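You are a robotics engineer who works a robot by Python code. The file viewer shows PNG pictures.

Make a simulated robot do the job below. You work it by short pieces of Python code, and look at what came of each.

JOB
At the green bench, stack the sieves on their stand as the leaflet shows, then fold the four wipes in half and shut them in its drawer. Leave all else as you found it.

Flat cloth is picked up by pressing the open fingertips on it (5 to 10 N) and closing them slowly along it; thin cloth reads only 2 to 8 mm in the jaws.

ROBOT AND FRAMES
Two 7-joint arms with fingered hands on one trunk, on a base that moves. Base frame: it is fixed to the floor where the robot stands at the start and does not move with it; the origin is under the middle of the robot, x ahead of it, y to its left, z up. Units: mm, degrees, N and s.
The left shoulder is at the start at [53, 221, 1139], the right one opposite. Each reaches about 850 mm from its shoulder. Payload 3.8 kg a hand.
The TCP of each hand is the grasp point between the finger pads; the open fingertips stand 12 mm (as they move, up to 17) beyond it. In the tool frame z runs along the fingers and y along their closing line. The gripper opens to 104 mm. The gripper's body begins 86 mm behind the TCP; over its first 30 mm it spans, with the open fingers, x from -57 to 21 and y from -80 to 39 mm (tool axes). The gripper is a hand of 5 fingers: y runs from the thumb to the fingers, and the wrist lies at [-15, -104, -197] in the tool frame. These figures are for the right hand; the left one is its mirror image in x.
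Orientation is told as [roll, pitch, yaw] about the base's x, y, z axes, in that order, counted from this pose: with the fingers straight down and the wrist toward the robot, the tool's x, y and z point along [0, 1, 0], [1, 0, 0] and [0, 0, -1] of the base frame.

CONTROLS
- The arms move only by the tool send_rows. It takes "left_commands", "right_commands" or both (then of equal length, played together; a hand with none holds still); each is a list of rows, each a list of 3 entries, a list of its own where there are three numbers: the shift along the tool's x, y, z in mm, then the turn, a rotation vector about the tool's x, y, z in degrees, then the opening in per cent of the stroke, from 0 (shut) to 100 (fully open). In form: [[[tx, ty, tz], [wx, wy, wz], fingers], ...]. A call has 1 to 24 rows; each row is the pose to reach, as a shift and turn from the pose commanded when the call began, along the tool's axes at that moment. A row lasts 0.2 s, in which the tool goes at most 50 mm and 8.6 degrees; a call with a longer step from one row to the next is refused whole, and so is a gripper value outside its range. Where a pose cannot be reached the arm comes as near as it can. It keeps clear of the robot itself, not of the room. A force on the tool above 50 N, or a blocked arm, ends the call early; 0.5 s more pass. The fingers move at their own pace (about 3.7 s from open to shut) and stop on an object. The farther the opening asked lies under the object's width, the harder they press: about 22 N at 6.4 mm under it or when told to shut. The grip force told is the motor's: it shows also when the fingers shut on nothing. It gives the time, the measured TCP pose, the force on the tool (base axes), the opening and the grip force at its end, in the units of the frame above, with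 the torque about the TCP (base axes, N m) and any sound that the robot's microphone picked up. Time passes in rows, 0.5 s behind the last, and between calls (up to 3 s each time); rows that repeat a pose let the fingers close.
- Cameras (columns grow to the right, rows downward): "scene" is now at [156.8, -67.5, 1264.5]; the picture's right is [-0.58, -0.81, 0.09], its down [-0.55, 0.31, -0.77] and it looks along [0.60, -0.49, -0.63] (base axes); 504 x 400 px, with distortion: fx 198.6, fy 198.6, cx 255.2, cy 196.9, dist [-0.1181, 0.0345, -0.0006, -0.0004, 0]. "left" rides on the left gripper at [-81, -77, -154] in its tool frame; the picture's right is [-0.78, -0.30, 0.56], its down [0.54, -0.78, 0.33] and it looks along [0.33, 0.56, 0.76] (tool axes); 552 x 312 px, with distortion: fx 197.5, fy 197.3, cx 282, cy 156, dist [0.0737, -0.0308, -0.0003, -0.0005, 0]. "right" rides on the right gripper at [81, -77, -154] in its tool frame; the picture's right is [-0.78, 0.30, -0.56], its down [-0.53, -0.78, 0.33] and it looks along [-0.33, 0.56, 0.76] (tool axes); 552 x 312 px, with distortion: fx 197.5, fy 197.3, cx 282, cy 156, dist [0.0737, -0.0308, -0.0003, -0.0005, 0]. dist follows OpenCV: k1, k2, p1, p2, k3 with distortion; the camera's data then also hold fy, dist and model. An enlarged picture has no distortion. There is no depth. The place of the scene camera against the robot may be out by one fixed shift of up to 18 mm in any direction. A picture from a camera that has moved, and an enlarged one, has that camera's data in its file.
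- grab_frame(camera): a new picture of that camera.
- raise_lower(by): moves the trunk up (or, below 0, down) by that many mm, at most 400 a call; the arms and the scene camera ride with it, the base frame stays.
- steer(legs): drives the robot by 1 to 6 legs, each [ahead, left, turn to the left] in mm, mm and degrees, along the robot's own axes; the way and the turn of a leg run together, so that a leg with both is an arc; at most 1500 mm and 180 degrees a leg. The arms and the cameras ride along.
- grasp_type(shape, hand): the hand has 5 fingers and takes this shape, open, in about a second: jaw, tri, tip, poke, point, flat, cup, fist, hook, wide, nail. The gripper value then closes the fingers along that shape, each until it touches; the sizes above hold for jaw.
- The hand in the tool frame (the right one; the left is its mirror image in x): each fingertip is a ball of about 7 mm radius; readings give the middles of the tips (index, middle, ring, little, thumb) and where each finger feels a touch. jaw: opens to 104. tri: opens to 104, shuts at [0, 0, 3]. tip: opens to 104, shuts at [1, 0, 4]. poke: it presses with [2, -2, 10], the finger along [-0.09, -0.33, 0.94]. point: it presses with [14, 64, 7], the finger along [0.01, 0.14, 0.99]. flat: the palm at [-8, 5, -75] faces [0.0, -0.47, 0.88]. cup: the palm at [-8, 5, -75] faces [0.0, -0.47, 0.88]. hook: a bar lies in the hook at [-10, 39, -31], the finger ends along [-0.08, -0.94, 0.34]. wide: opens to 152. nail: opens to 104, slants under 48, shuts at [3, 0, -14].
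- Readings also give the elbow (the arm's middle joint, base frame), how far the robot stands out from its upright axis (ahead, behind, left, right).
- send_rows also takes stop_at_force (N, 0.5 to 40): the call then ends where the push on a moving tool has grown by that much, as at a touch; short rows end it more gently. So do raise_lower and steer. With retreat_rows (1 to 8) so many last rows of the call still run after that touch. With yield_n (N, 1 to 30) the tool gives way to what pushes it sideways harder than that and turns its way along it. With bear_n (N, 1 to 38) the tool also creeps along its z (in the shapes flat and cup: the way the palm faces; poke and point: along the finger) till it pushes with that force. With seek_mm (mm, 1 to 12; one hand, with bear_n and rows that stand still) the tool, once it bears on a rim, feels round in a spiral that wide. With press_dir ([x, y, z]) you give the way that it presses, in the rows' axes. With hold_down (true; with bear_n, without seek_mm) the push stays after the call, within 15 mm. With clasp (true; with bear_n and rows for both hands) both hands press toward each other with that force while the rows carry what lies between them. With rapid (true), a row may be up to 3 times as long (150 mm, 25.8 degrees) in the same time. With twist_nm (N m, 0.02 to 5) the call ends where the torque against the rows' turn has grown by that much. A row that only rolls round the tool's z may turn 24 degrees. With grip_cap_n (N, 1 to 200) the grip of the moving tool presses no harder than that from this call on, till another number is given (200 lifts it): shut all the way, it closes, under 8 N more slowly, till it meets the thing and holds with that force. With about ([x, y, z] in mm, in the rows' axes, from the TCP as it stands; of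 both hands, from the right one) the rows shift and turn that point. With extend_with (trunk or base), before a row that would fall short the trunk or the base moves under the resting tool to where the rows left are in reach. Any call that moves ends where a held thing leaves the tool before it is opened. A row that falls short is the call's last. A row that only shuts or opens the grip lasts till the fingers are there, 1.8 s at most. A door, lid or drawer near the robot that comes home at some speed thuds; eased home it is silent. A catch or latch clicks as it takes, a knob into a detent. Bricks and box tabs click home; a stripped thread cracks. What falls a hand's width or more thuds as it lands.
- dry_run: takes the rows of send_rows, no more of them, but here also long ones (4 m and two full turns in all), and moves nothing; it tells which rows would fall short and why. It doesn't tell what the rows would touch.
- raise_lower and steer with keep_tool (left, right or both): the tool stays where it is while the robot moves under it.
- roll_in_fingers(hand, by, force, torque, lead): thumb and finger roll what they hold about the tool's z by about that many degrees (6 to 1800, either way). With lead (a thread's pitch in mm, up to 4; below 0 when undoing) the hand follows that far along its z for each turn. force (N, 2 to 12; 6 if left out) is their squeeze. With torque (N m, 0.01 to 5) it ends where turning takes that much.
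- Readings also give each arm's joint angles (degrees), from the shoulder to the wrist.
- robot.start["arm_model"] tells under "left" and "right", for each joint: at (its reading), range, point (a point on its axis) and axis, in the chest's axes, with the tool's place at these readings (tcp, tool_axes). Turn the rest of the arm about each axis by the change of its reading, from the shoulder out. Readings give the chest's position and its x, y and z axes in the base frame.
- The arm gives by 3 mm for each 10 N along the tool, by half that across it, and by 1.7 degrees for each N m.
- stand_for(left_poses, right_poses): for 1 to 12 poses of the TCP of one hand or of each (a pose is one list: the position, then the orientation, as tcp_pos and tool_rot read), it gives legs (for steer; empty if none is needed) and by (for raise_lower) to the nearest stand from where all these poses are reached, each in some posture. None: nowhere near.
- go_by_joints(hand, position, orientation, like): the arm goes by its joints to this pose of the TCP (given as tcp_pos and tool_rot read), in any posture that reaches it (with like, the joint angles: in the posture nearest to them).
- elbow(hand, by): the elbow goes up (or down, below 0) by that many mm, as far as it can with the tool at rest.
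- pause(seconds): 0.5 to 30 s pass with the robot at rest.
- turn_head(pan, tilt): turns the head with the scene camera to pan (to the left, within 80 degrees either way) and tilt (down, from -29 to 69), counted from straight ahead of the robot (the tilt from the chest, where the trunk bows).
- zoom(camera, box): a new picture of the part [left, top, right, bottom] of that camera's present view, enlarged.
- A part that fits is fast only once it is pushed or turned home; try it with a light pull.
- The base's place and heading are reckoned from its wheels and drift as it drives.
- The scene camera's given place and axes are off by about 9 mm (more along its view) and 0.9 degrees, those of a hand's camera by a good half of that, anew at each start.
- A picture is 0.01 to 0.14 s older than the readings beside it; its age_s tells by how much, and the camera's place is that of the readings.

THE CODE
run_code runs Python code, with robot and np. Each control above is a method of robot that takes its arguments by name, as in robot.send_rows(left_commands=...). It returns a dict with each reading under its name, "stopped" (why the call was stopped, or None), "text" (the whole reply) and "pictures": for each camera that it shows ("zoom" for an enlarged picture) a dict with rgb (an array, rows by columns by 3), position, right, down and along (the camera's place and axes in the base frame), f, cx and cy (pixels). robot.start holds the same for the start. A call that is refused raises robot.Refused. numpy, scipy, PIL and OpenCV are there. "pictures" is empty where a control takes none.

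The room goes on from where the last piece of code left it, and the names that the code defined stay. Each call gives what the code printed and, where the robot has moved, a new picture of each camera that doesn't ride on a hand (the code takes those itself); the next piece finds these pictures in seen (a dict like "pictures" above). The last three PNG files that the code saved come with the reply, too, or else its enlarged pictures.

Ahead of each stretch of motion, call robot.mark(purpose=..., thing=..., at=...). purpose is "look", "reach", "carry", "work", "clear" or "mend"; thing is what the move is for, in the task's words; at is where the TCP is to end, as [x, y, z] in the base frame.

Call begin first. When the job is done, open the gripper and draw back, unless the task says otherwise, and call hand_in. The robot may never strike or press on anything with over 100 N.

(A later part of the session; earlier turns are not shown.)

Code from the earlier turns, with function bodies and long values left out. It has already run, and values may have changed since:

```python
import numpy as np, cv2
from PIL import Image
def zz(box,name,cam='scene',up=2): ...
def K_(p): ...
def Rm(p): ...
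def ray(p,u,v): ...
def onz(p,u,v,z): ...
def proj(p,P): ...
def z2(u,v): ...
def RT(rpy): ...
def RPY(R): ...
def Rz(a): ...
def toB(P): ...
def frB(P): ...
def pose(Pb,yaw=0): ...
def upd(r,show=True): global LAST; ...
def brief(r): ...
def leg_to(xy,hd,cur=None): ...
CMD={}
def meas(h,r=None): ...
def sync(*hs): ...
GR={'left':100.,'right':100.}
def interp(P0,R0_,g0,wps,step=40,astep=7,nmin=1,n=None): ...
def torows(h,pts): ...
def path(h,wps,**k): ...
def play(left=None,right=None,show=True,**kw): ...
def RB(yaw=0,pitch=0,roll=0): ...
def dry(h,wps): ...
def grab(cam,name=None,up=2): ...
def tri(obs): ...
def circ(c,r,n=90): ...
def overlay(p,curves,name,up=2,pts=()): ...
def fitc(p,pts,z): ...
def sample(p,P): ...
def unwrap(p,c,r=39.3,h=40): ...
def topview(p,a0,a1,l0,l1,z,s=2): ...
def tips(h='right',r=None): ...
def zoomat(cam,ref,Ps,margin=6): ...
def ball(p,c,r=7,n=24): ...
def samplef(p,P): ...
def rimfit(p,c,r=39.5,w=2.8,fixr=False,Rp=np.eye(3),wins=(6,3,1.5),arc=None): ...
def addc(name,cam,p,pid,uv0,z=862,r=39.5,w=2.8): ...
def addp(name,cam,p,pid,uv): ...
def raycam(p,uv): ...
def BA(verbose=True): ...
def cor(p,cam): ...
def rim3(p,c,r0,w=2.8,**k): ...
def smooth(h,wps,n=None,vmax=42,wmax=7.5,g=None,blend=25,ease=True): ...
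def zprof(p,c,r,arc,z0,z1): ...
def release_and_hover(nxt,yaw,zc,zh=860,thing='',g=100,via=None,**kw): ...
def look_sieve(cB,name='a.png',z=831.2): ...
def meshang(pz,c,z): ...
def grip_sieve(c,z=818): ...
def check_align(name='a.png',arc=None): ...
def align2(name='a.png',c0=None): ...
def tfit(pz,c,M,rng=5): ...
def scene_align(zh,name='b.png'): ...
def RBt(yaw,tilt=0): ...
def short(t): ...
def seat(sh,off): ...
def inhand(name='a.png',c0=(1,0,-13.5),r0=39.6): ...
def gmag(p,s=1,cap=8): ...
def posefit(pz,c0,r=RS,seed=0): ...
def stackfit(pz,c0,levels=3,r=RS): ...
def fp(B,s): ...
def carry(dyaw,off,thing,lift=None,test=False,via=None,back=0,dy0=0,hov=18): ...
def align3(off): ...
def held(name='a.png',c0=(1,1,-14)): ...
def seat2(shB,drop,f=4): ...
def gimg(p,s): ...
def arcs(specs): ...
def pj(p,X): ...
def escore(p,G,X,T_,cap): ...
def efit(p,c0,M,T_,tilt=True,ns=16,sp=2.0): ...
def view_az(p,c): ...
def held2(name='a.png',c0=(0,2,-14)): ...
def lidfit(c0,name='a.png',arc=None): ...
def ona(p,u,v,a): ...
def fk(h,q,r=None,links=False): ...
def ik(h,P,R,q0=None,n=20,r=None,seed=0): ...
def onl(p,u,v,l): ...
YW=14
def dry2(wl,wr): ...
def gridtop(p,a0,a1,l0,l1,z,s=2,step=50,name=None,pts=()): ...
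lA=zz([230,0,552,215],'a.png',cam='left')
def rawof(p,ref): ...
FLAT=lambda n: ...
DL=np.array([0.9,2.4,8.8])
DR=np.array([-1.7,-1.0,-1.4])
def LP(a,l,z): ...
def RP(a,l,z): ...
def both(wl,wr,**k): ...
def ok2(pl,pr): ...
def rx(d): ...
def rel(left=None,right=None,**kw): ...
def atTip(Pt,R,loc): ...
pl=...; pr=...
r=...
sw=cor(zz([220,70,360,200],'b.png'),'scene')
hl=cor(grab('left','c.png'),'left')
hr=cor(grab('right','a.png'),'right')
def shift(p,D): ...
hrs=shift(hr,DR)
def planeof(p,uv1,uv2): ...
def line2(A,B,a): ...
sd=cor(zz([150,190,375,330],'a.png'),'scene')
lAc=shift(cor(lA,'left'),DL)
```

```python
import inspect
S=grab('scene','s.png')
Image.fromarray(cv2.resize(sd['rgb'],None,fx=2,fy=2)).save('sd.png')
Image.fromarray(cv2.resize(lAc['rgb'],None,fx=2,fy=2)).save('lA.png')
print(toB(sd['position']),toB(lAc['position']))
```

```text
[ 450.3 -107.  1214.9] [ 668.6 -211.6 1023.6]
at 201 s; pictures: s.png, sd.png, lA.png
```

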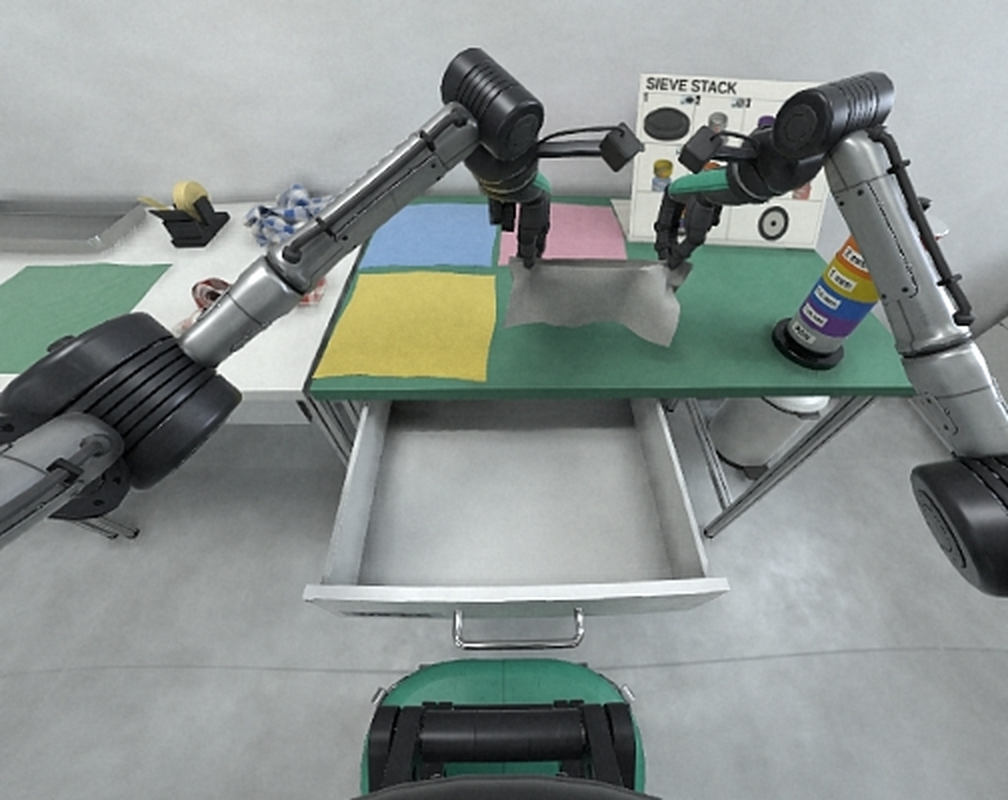

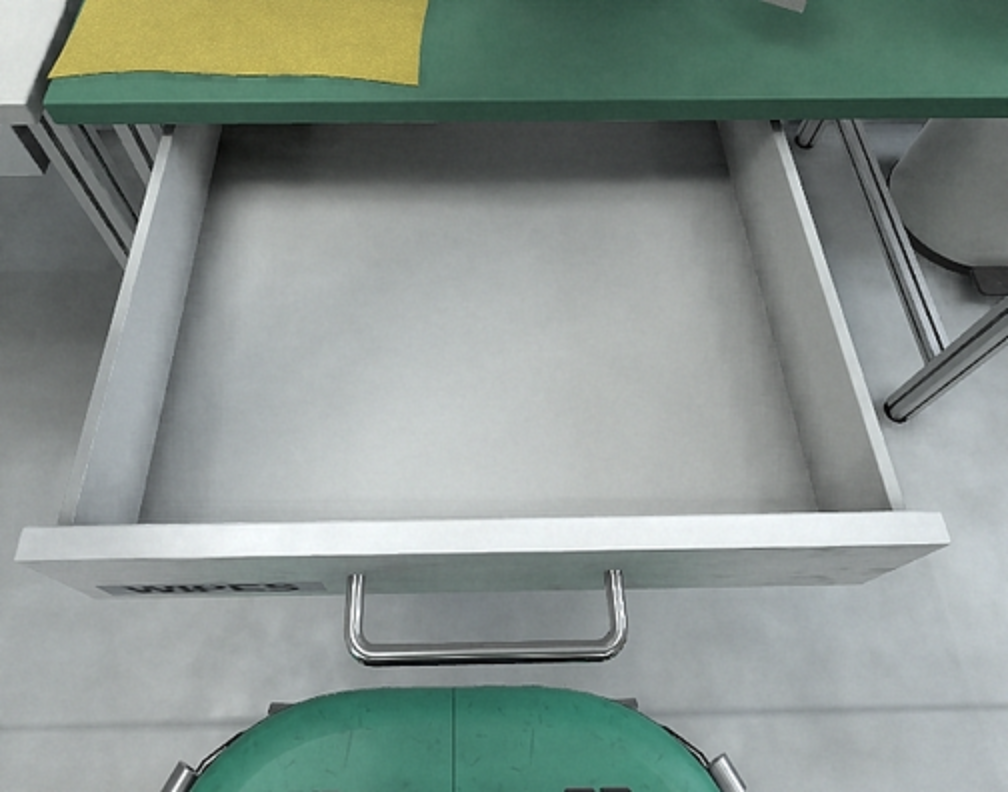

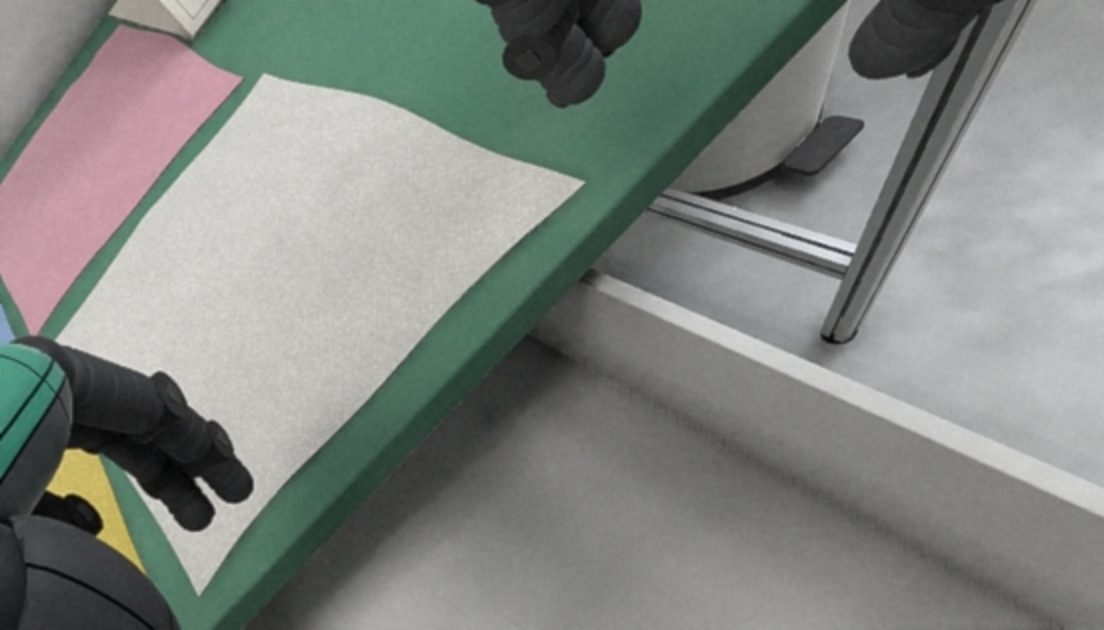

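```python
A=planeof(sd,(718,122),(817,510)); 
for e in [((527,335),(1060,620)),((527,335),(780,470))]:
    Bp=planeof(shift(lAc,DL),*e)
    print([line2(A,Bp,a).round(1) for a in (650,750)])
A2=planeof(sd,(776,135),(891,510)); B2=planeof(shift(lAc,DL),(583,280),(1104,522))
print([line2(A2,B2,a).round(1) for a in (650,750)])
# from wall verticality: left and right
for nm,top,fl in [('R',((776,135),(891,510)),((718,122),(817,510))),('L',((172,136),(73,524)),((221,126),(140,523)))]:
    for zt in (750,756,762):
        t=[toB(onz(sd,*z2(*u),zt)) for u in top]
        l=np.mean([x[1] for x in t])
        print(nm,zt,[x.round() for x in t],[onl(sd,*z2(*u),l).round() for u in fl])
```

```text
[array([ 650. , -348.2,  626.4]), array([ 750. , -335.2,  659.8])]
[array([ 650. , -349.3,  623.6]), array([ 750. , -335.7,  658.5])]
[array([ 650. , -308.5,  807.9]), array([ 750. , -316.3,  793.2])]
R 750 [array([ 799., -338.,  750.]), array([ 552., -336.,  750.])] [array([ 883., -337.,  657.]), array([ 574., -337.,  652.])]
R 756 [array([ 794., -335.,  756.]), array([ 550., -333.,  756.])] [array([ 877., -334.,  664.]), array([ 572., -334.,  660.])]
R 762 [array([ 790., -332.,  762.]), array([ 549., -330.,  762.])] [array([ 872., -331.,  671.]), array([ 570., -331.,  667.])]
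L 750 [array([801.,  91., 750.]), array([551.,  90., 750.])] [array([880.,  91., 659.]), array([573.,  91., 650.])]
L 756 [array([797.,  89., 756.]), array([550.,  87., 756.])] [array([875.,  88., 667.]), array([571.,  88., 657.])]
L 762 [array([792.,  86., 762.]), array([549.,  85., 762.])] [array([869.,  86., 674.]), array([570.,  86., 665.])]
at 201 s; pictures: none, as the robot has not moved
```

```python
sync()
def pair(a,z,lc=-122,hw=96,g=None,pitch=0,yw=YW):
    return (LP(a,lc+hw,z),RB(-yw,pitch),g),(RP(a,lc-hw,z),RB(yw,pitch),g)
print(toB(CMD['left'][0])-DL,toB(CMD['right'][0])-DR)
for a,z in [(740,935),(700,900),(660,860),(640,820),(630,790),(620,785),(670,770),(720,735),(750,682)]:
    wl,wr=pair(a,z,hw=94.5)
    print(a,z,dry2([(wl[0],wl[1],0)],[(wr[0],wr[1],0)])[:330])
```

```text
[ 895.4 -139.2  932. ] [ 898.9 -328.3  934.1]
740 935 every row is in reach
700 900 every row is in reach
660 860 right hand would fall short: row 1 (row 1: joint 4 at its end (1 is at the shoulder); short by 7.0 mm and 0.0 degrees; the last pose is in reach with the trunk moved by 50.0 mm; with extend_with the robot looks for a place from which the rows are in reach)
640 820 right hand would fall short: row 1 (row 1: joint 4 at its end (1 is at the shoulder); short by 12.0 mm and 0.0 degrees; the last pose is in reach with the trunk moved by 50.0 mm; with extend_with the robot looks for a place from which the rows are in reach)
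630 790 every row is in reach
620 785 right hand would fall short: row 1 (row 1: joint 4 at its end (1 is at the shoulder); short by 12.0 mm and 0.0 degrees; the last pose is in reach with the trunk moved by 50.0 mm; with extend_with the robot looks for a place from which the rows are in reach)
670 770 every row is in reach
720 735 every row is in reach
750 682 every row is in reach
at 201 s; pictures: scene
```

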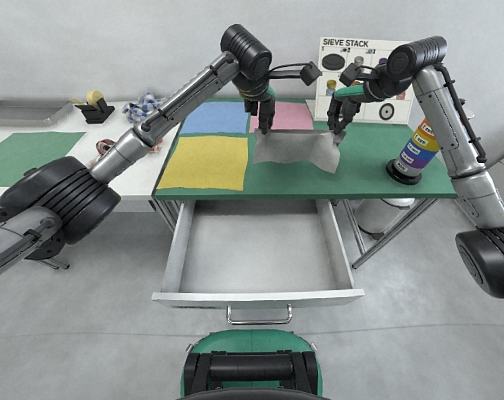

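```python
def pairs(L,**k):
    wl=[];wr=[]
    for x in L:
        a,z,p=x[:3]; g=x[3] if len(x)>3 else None
        l_,r_=pair(a,z,pitch=p,g=g,**k); wl.append(l_); wr.append(r_)
    return wl,wr
wl,wr=pairs([(745,930,7),(665,875,14),(622,792,16)],lc=-115,hw=94.5)
# blend the sideways shift into the first leg
pl,pr=both(wl,wr,vmax=30,blend=35)
print(len(pl))
if ok2(pl,pr):
    robot.mark(purpose='carry',thing='white wipe',at=wr[-1][0].tolist())
    r=play(left=pl,right=pr)
    S=grab('scene'); sd=zz([140,150,380,340],'s.png'); hl=grab('left','l.png'); hr=grab('right','r.png')
```

```text
15
t=204.3 stop=None
 left: B[621.5 -18.9 800.9] rpyB[ -0.   16.3 -13.7] F[-0.1 -1.2  0. ] T[-0.06, -0.04, 0.01] op5.9 g22.1 q[37.9, 43.4, -54.8, 135.8, 33.3, -96.6, 55.3] elB[465.1 303.5 937. ]
 right: B[ 619.8 -210.7  790.7] rpyB[ 0.1 15.9 13.9] F[-0.1  1.5 -0.1] T[0.01, -0.02, -0.03] op1.0 g21.8 q[27.2, 45.1, -45.2, 136.9, 30.9, -94.2, 47.2] elB[ 420.6 -514.   926.2]
  >> left joints allow a turn about the tool's z of: [230.0, -100.0] | right joints allow a turn about the tool's z of: [30.0, -230.0]
at 205 s; pictures: scene, s.png, l.png, r.png
```

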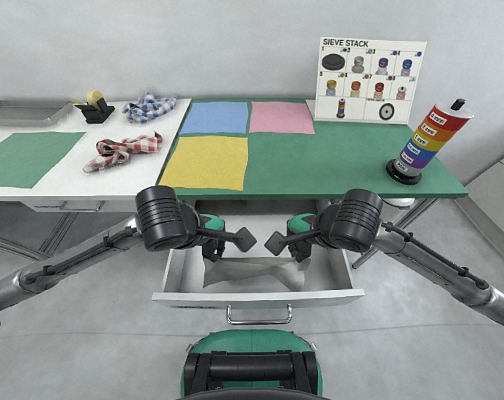

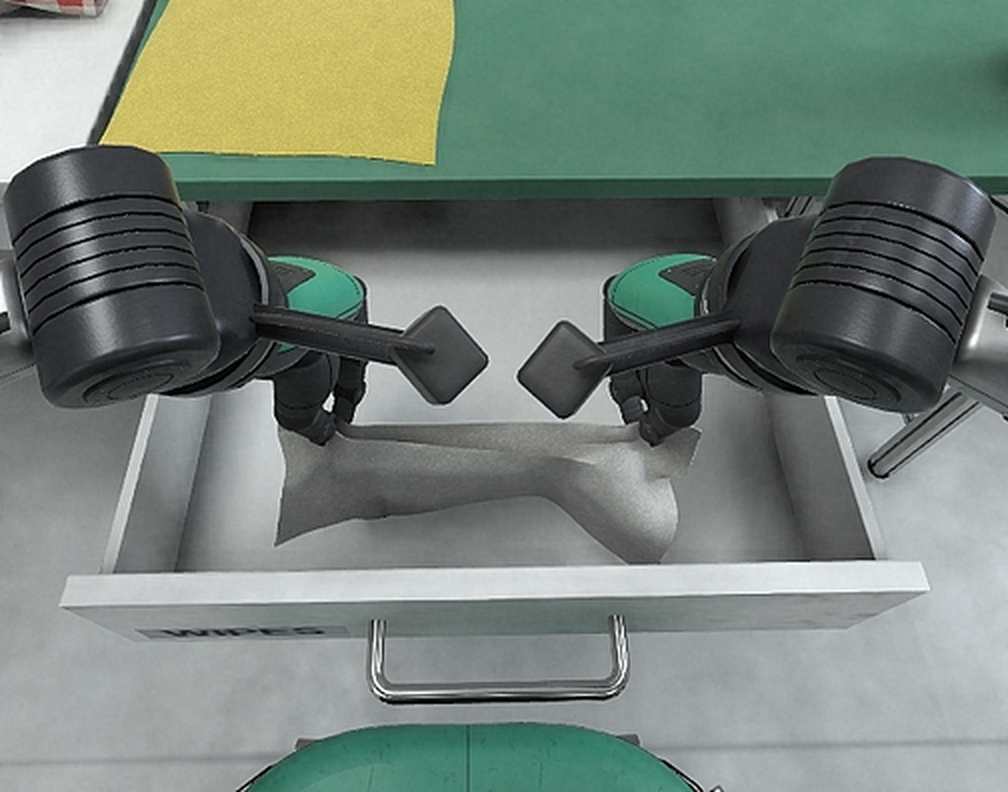

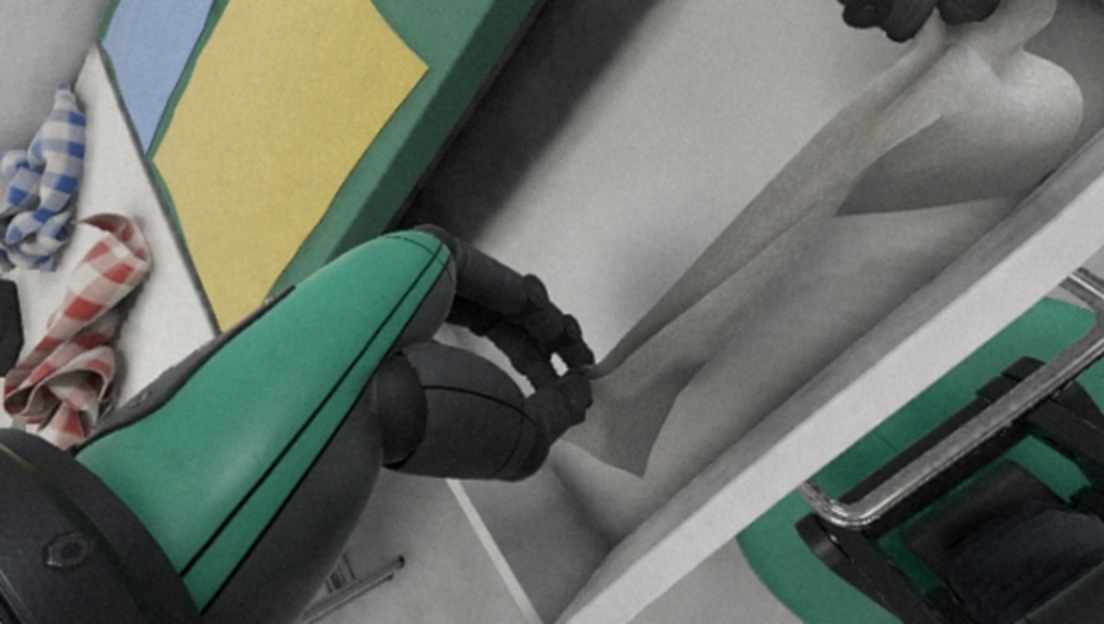

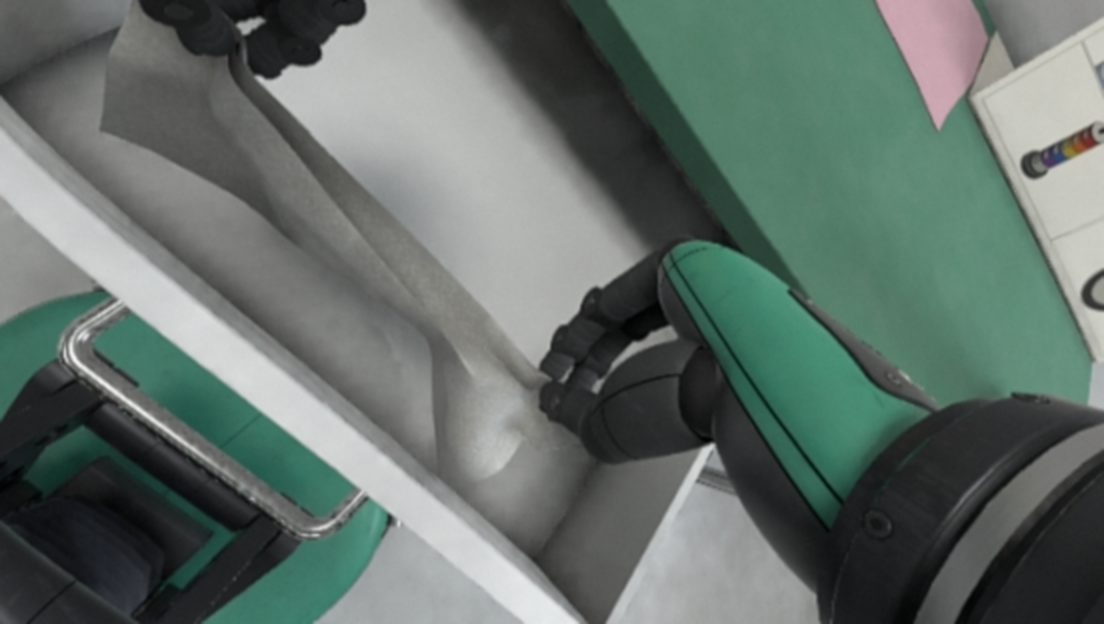

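```python
hlc=shift(cor(hl,'left'),DL); hrc=shift(cor(hr,'right'),DR); sdc=cor(sd,'scene')
print(toB(hlc['position']),toB(hrc['position']),toB(sdc['position']))
# floor corners at front panel
print('R corner',ona(hrc,*z2(541,556),547).round(),onl(hrc,*z2(541,556),-333).round(), onl(hrc,*z2(590,467),-333).round())
print('L corner',ona(hlc,*z2(607,541),547).round(),onl(hlc,*z2(607,541),88).round())
print('front floor edge (right cam)',[ona(hrc,*z2(*u),547).round() for u in [(300,338),(420,448)]])
a=np.asarray(Image.fromarray(hr['rgb']).resize((1104,624),Image.LANCZOS)).astype(float)
Image.fromarray(np.clip((a-30)*2,0,255).astype(np.uint8)).save('r.png')
a=np.asarray(Image.fromarray(hl['rgb']).resize((1104,624),Image.LANCZOS)).astype(float)
Image.fromarray(np.clip((a-30)*2,0,255).astype(np.uint8)).save('l.png')
```

```text
[576.8 -89.7 953.6] [ 568.7 -138.6  965.9] [ 450.1 -107.  1214.9]
R corner [ 547. -465.  467.] [ 556. -333.  668.] [ 631. -333.  655.]
L corner [547. 192. 482.] [558.  88. 657.]
front floor edge (right cam) [array([547., -59., 272.]), array([ 547., -258.,  453.])]
at 205 s; pictures: r.png, l.png
```

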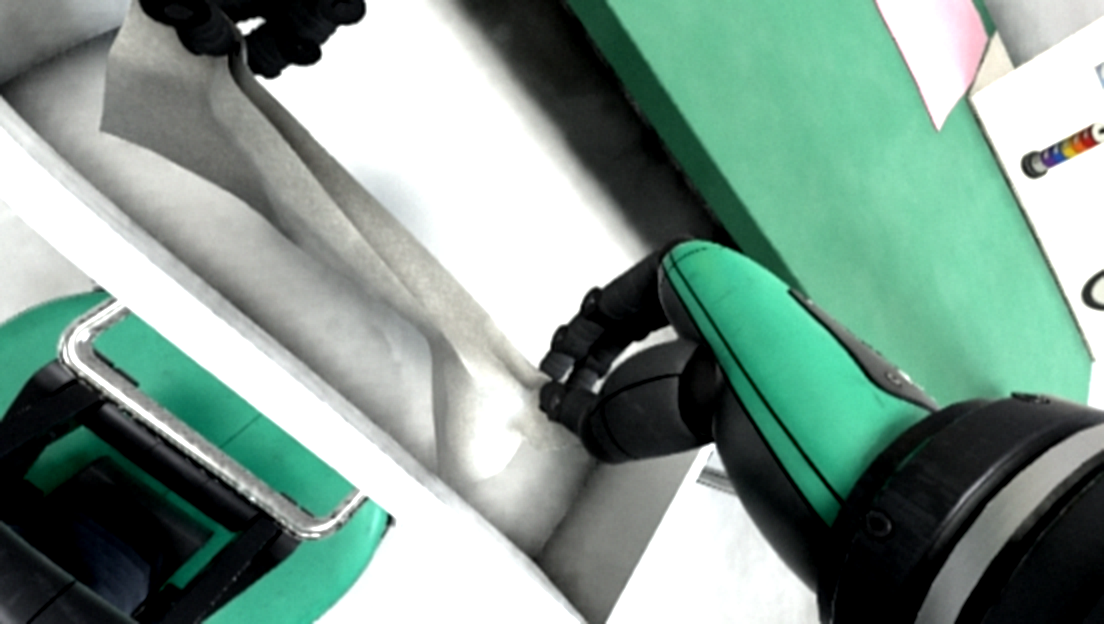

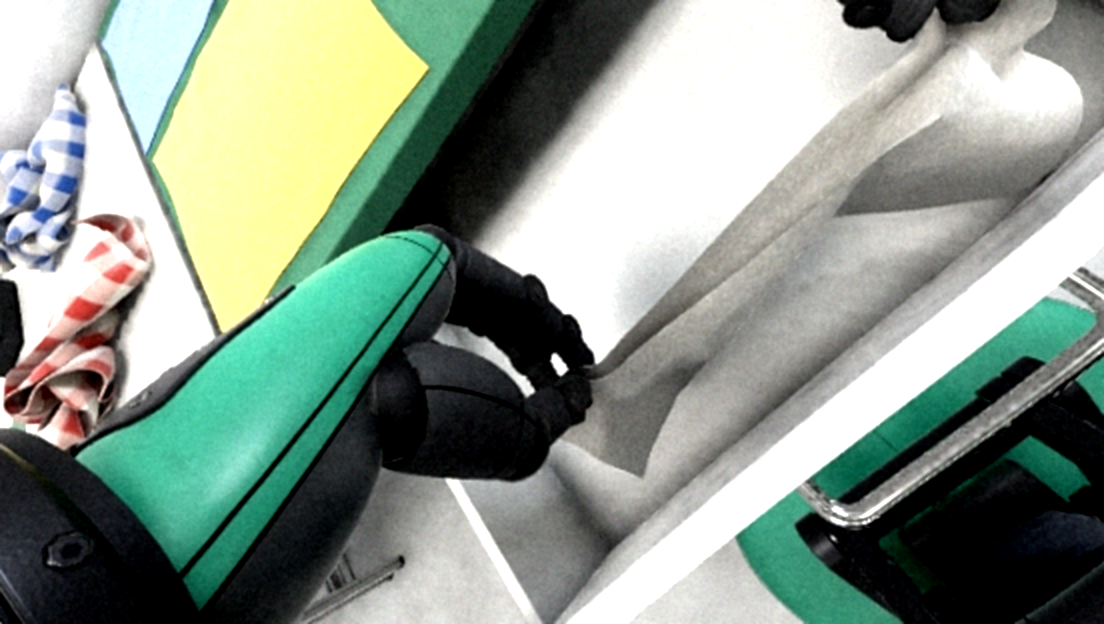

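```python
wl,wr=pairs([(642,766,14),(686,740,9),(717,710,4),(735,680,0)],lc=-115,hw=94.5)
pl,pr=both(wl,wr,vmax=16,blend=12)
print(len(pl))
if ok2(pl,pr):
    robot.mark(purpose='carry',thing='white wipe',at=wr[-1][0].tolist())
    r=play(left=pl,right=pr)
    S=grab('scene'); sd=zz([140,150,380,340],'s.png'); hl=grab('left','l.png'); hr=grab('right','r.png')
```

```text
12
t=208.9 stop=None
 left: B[735.2 -17.8 688.9] rpyB[  0.    0.3 -13.9] F[-0.4 -0.3  0.1] T[-0.07, -0.05, -0.01] op5.9 g21.9 q[33.4, 40.7, -59.6, 111.7, 12.8, -63.5, 51.9] elB[451.3 291.7 919. ]
 right: B[ 732.8 -210.9  678.3] rpyB[ 0.1  0.2 14.2] F[-0.3  1.   0.4] T[-0.04, -0.01, -0.04] op1.0 g22.7 q[23.8, 39.7, -48.9, 111.3, 12.8, -60.4, 42.3] elB[ 411.7 -490.4  903. ]
  >> left joints allow a turn about the tool's z of: [210.0, -100.0] | right joints allow a turn about the tool's z of: [110.0, -210.0]
at 209 s; pictures: scene, s.png, l.png, r.png
```

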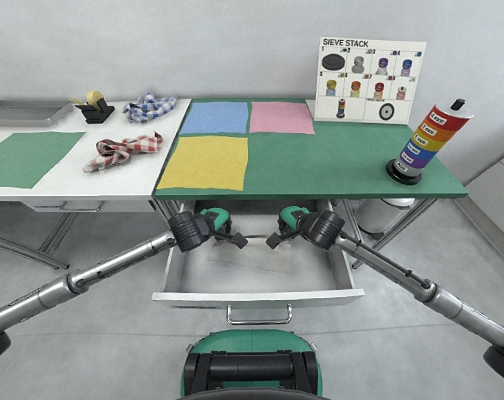

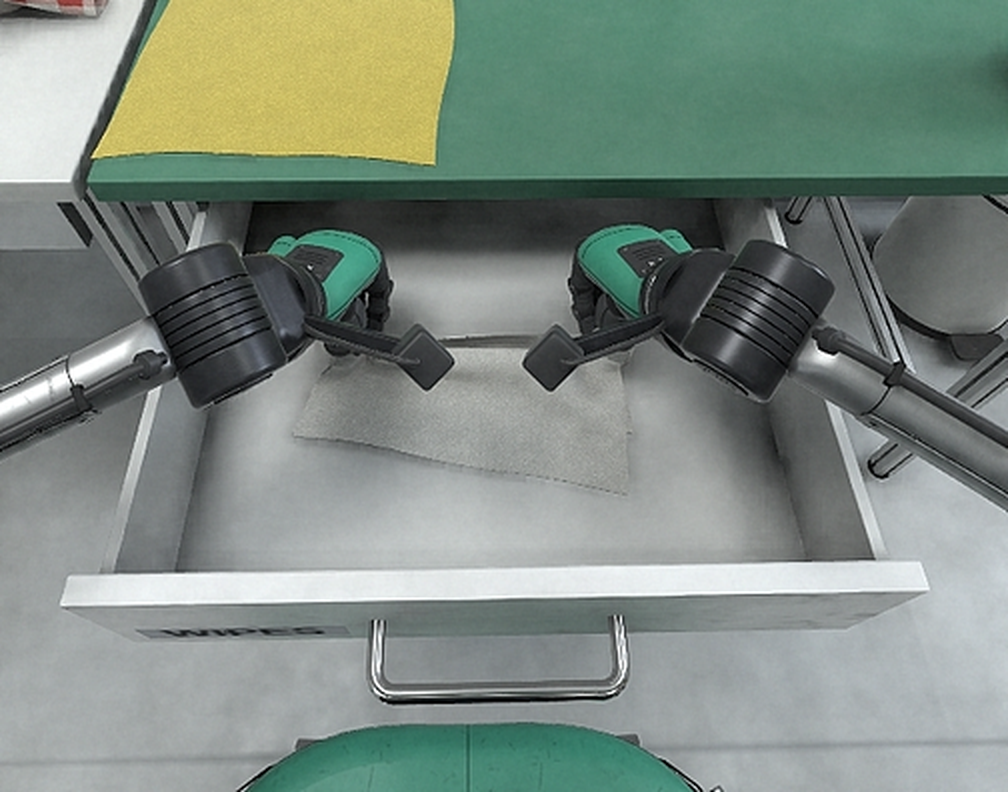

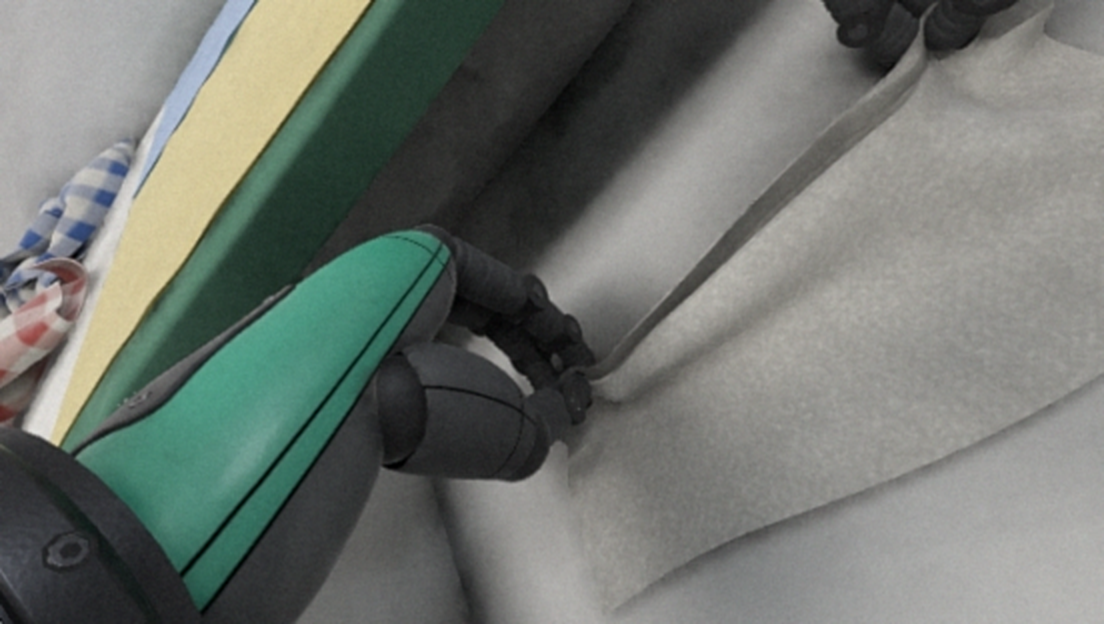

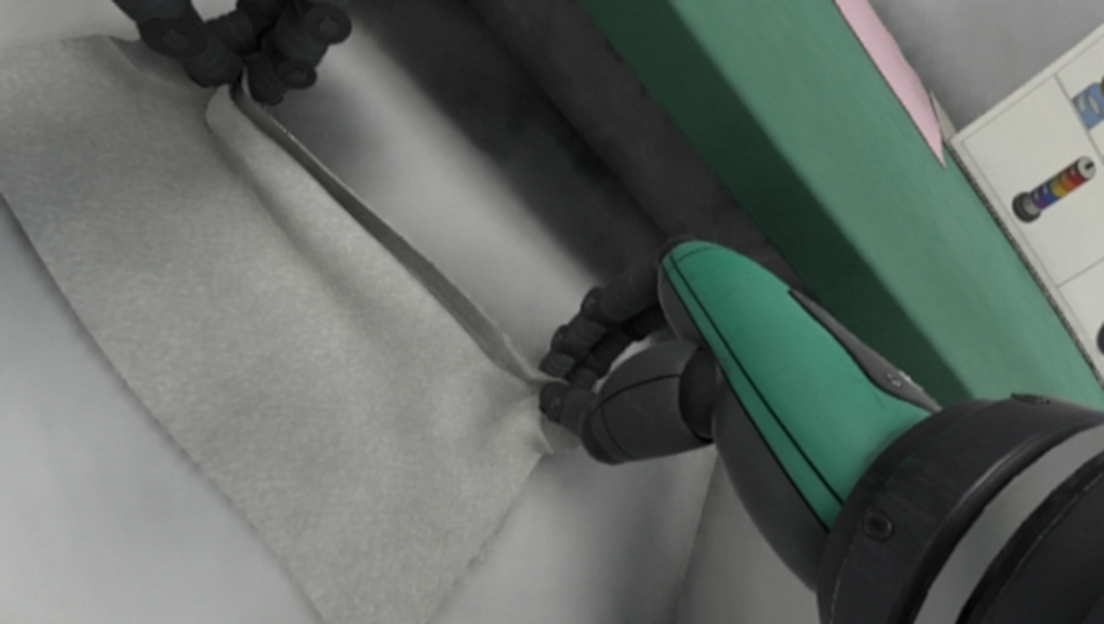

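```python
sd=zz([200,222,300,292],'s.png'); sdc=cor(sd,'scene')
im=gridtop(sdc,560,790,-290,60,661,s=3,name=None)
g=im.astype(float); g=np.clip((g-100)*2.6,0,255).astype(np.uint8); Image.fromarray(g).save('t.png')
```

```text
at 209 s; pictures: s.png, t.png
```

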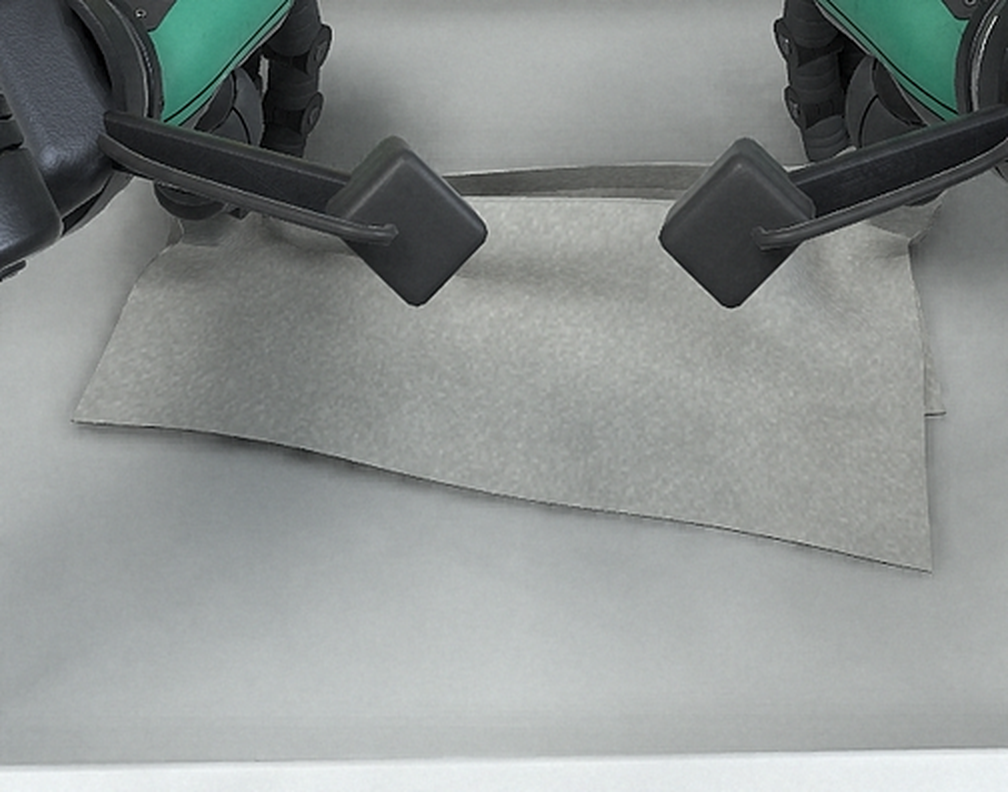

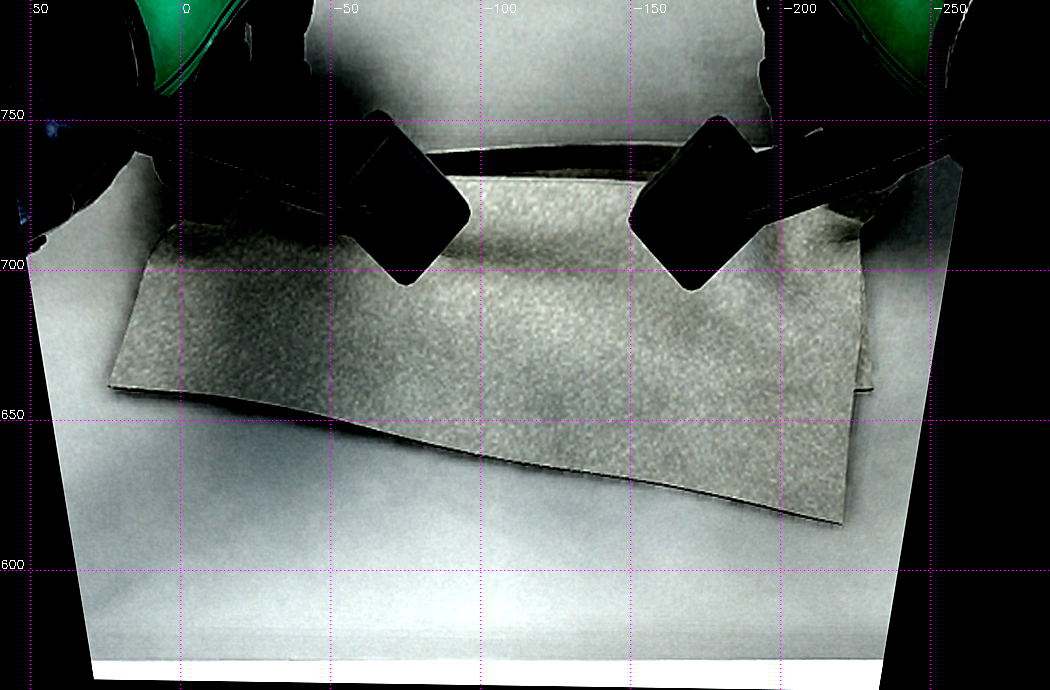

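```python
wl,wr=pairs([(735,680,0,28)],lc=-115,hw=94.5)
hold=lambda w,n:[w]*n
wl2,wr2=pairs([(722,712,2,28),(690,745,6,45)],lc=-115,hw=94.5)
robot.mark(purpose='clear',thing='white wipe',at=wr2[-1][0].tolist())
GR['left']=GR['right']=28
pl,pr=both(wl2,wr2,vmax=22,blend=12)
pl=hold(wl[0],1)+pl; pr=hold(wr[0],1)+pr
if ok2(pl,pr):
    r=play(left=pl,right=pr)
    sd=zz([195,212,305,292],'s.png'); sdc=cor(sd,'scene'); hl=grab('left','l.png'); hr=grab('right','r.png')
```

```text
t=211.4 stop=None
 left: B[689.7 -17.8 754.8] rpyB[ -0.2   6.2 -13.7] F[ 0.2  0.5 -0.7] T[-0.08, -0.04, -0.04] op45.1 g0.1 q[36.2, 44.1, -57.4, 125.5, 22.3, -79.0, 52.4] elB[458.1 306.5 934.9]
 right: B[ 688.3 -210.9  743.7] rpyB[ 0.1  6.  13.9] F[0.1 0.  0. ] T[-0.01, 0.02, -0.01] op46.2 g0.1 q[25.6, 44.1, -46.9, 125.6, 21.1, -76.3, 43.7] elB[ 414.8 -509.6  920. ]
  >> left joints allow a turn about the tool's z of: [220.0, -50.0] | right joints allow a turn about the tool's z of: [80.0, -220.0]
at 211 s; pictures: scene, s.png, l.png, r.png
```

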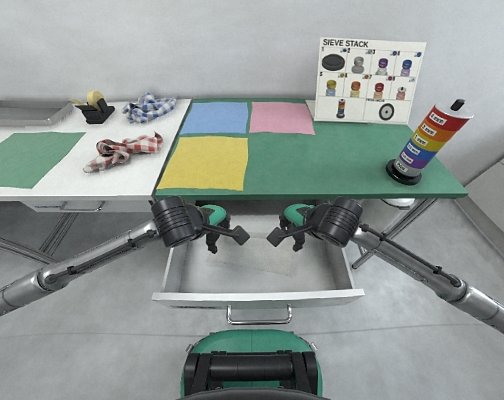

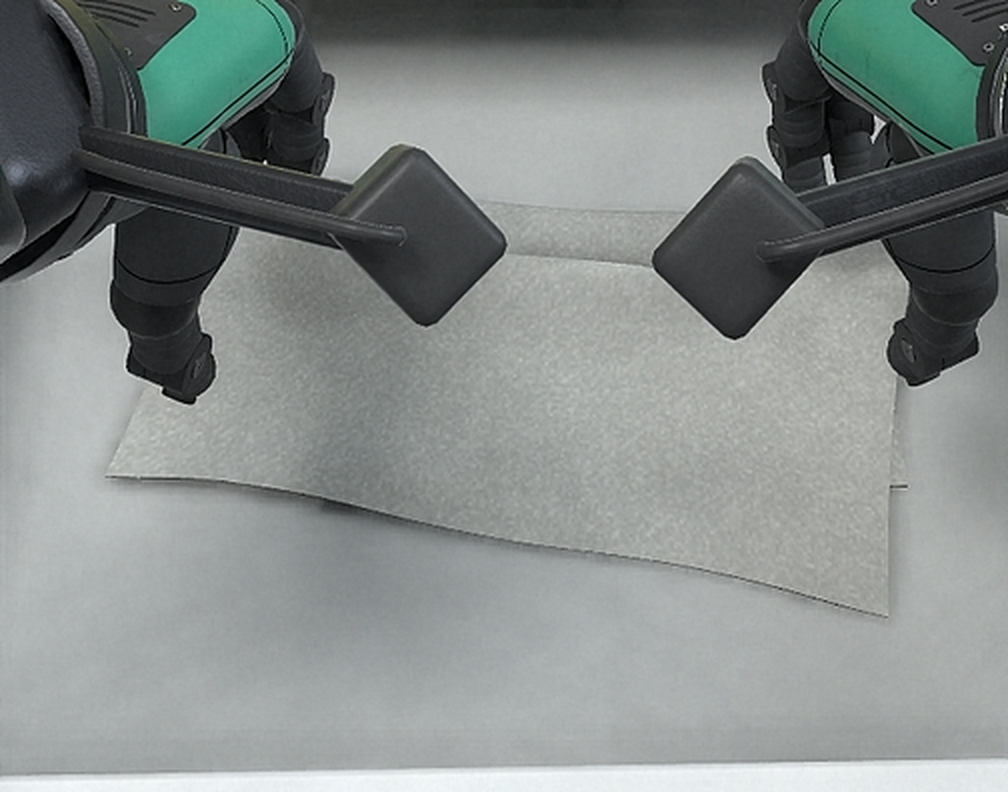

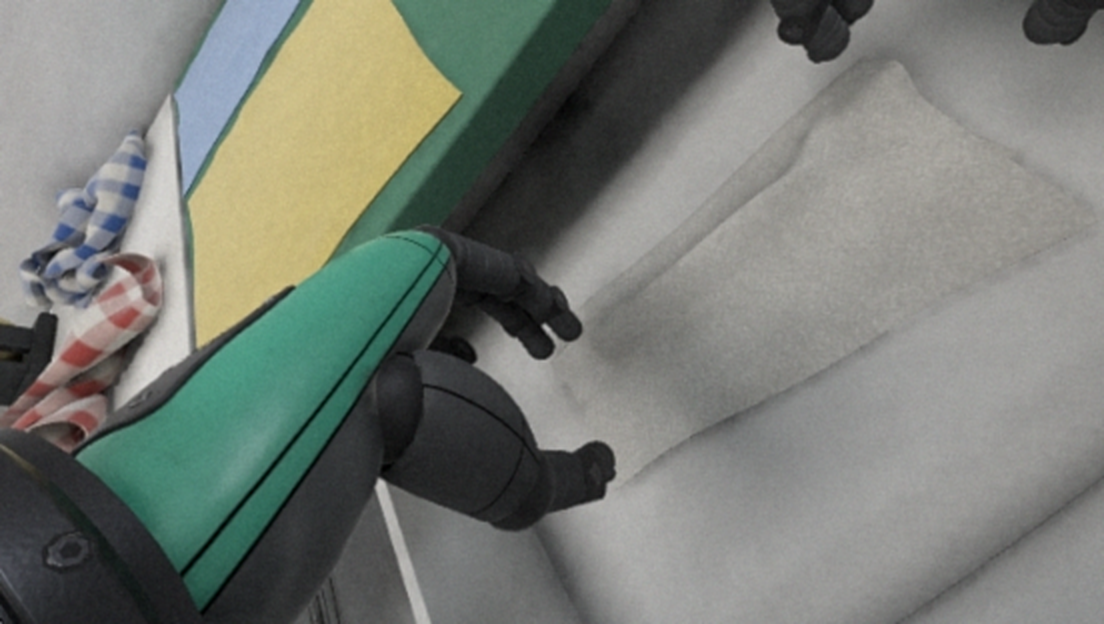

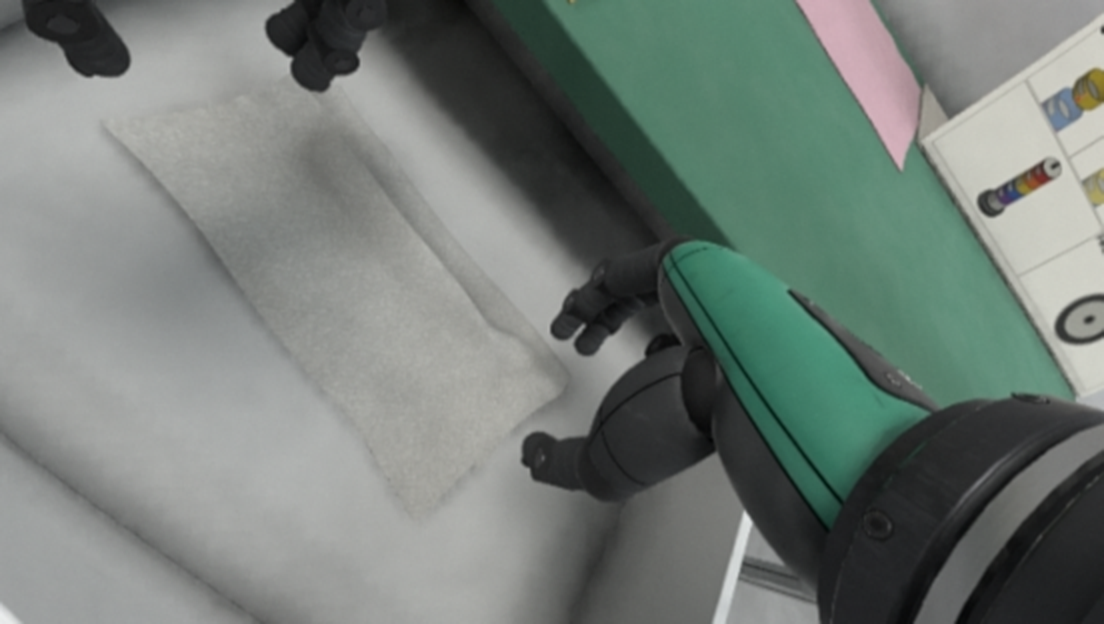

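```python
def enh(im,lo=90,k=2.6): return np.clip((im.astype(float)-lo)*k,0,255).astype(np.uint8)
def avg(cam,n=4):
    ps=[robot.grab_frame(camera=cam)['pictures'][cam] for _ in range(n)]
    p=dict(ps[0]); p['rgb']=np.mean([q['rgb'] for q in ps],0).astype(np.uint8); return p
hl=avg('left'); hr=avg('right')
hlc=shift(cor(hl,'left'),DL); hrc=shift(cor(hr,'right'),DR)
for p,n in ((hlc,'l.png'),(hrc,'r.png'),(sdc,'s.png')):
    Image.fromarray(enh(gridtop(p,570,800,-290,70,662,s=3),80,2.4)).save(n)
```

```text
at 211 s; pictures: l.png, r.png, s.png
```

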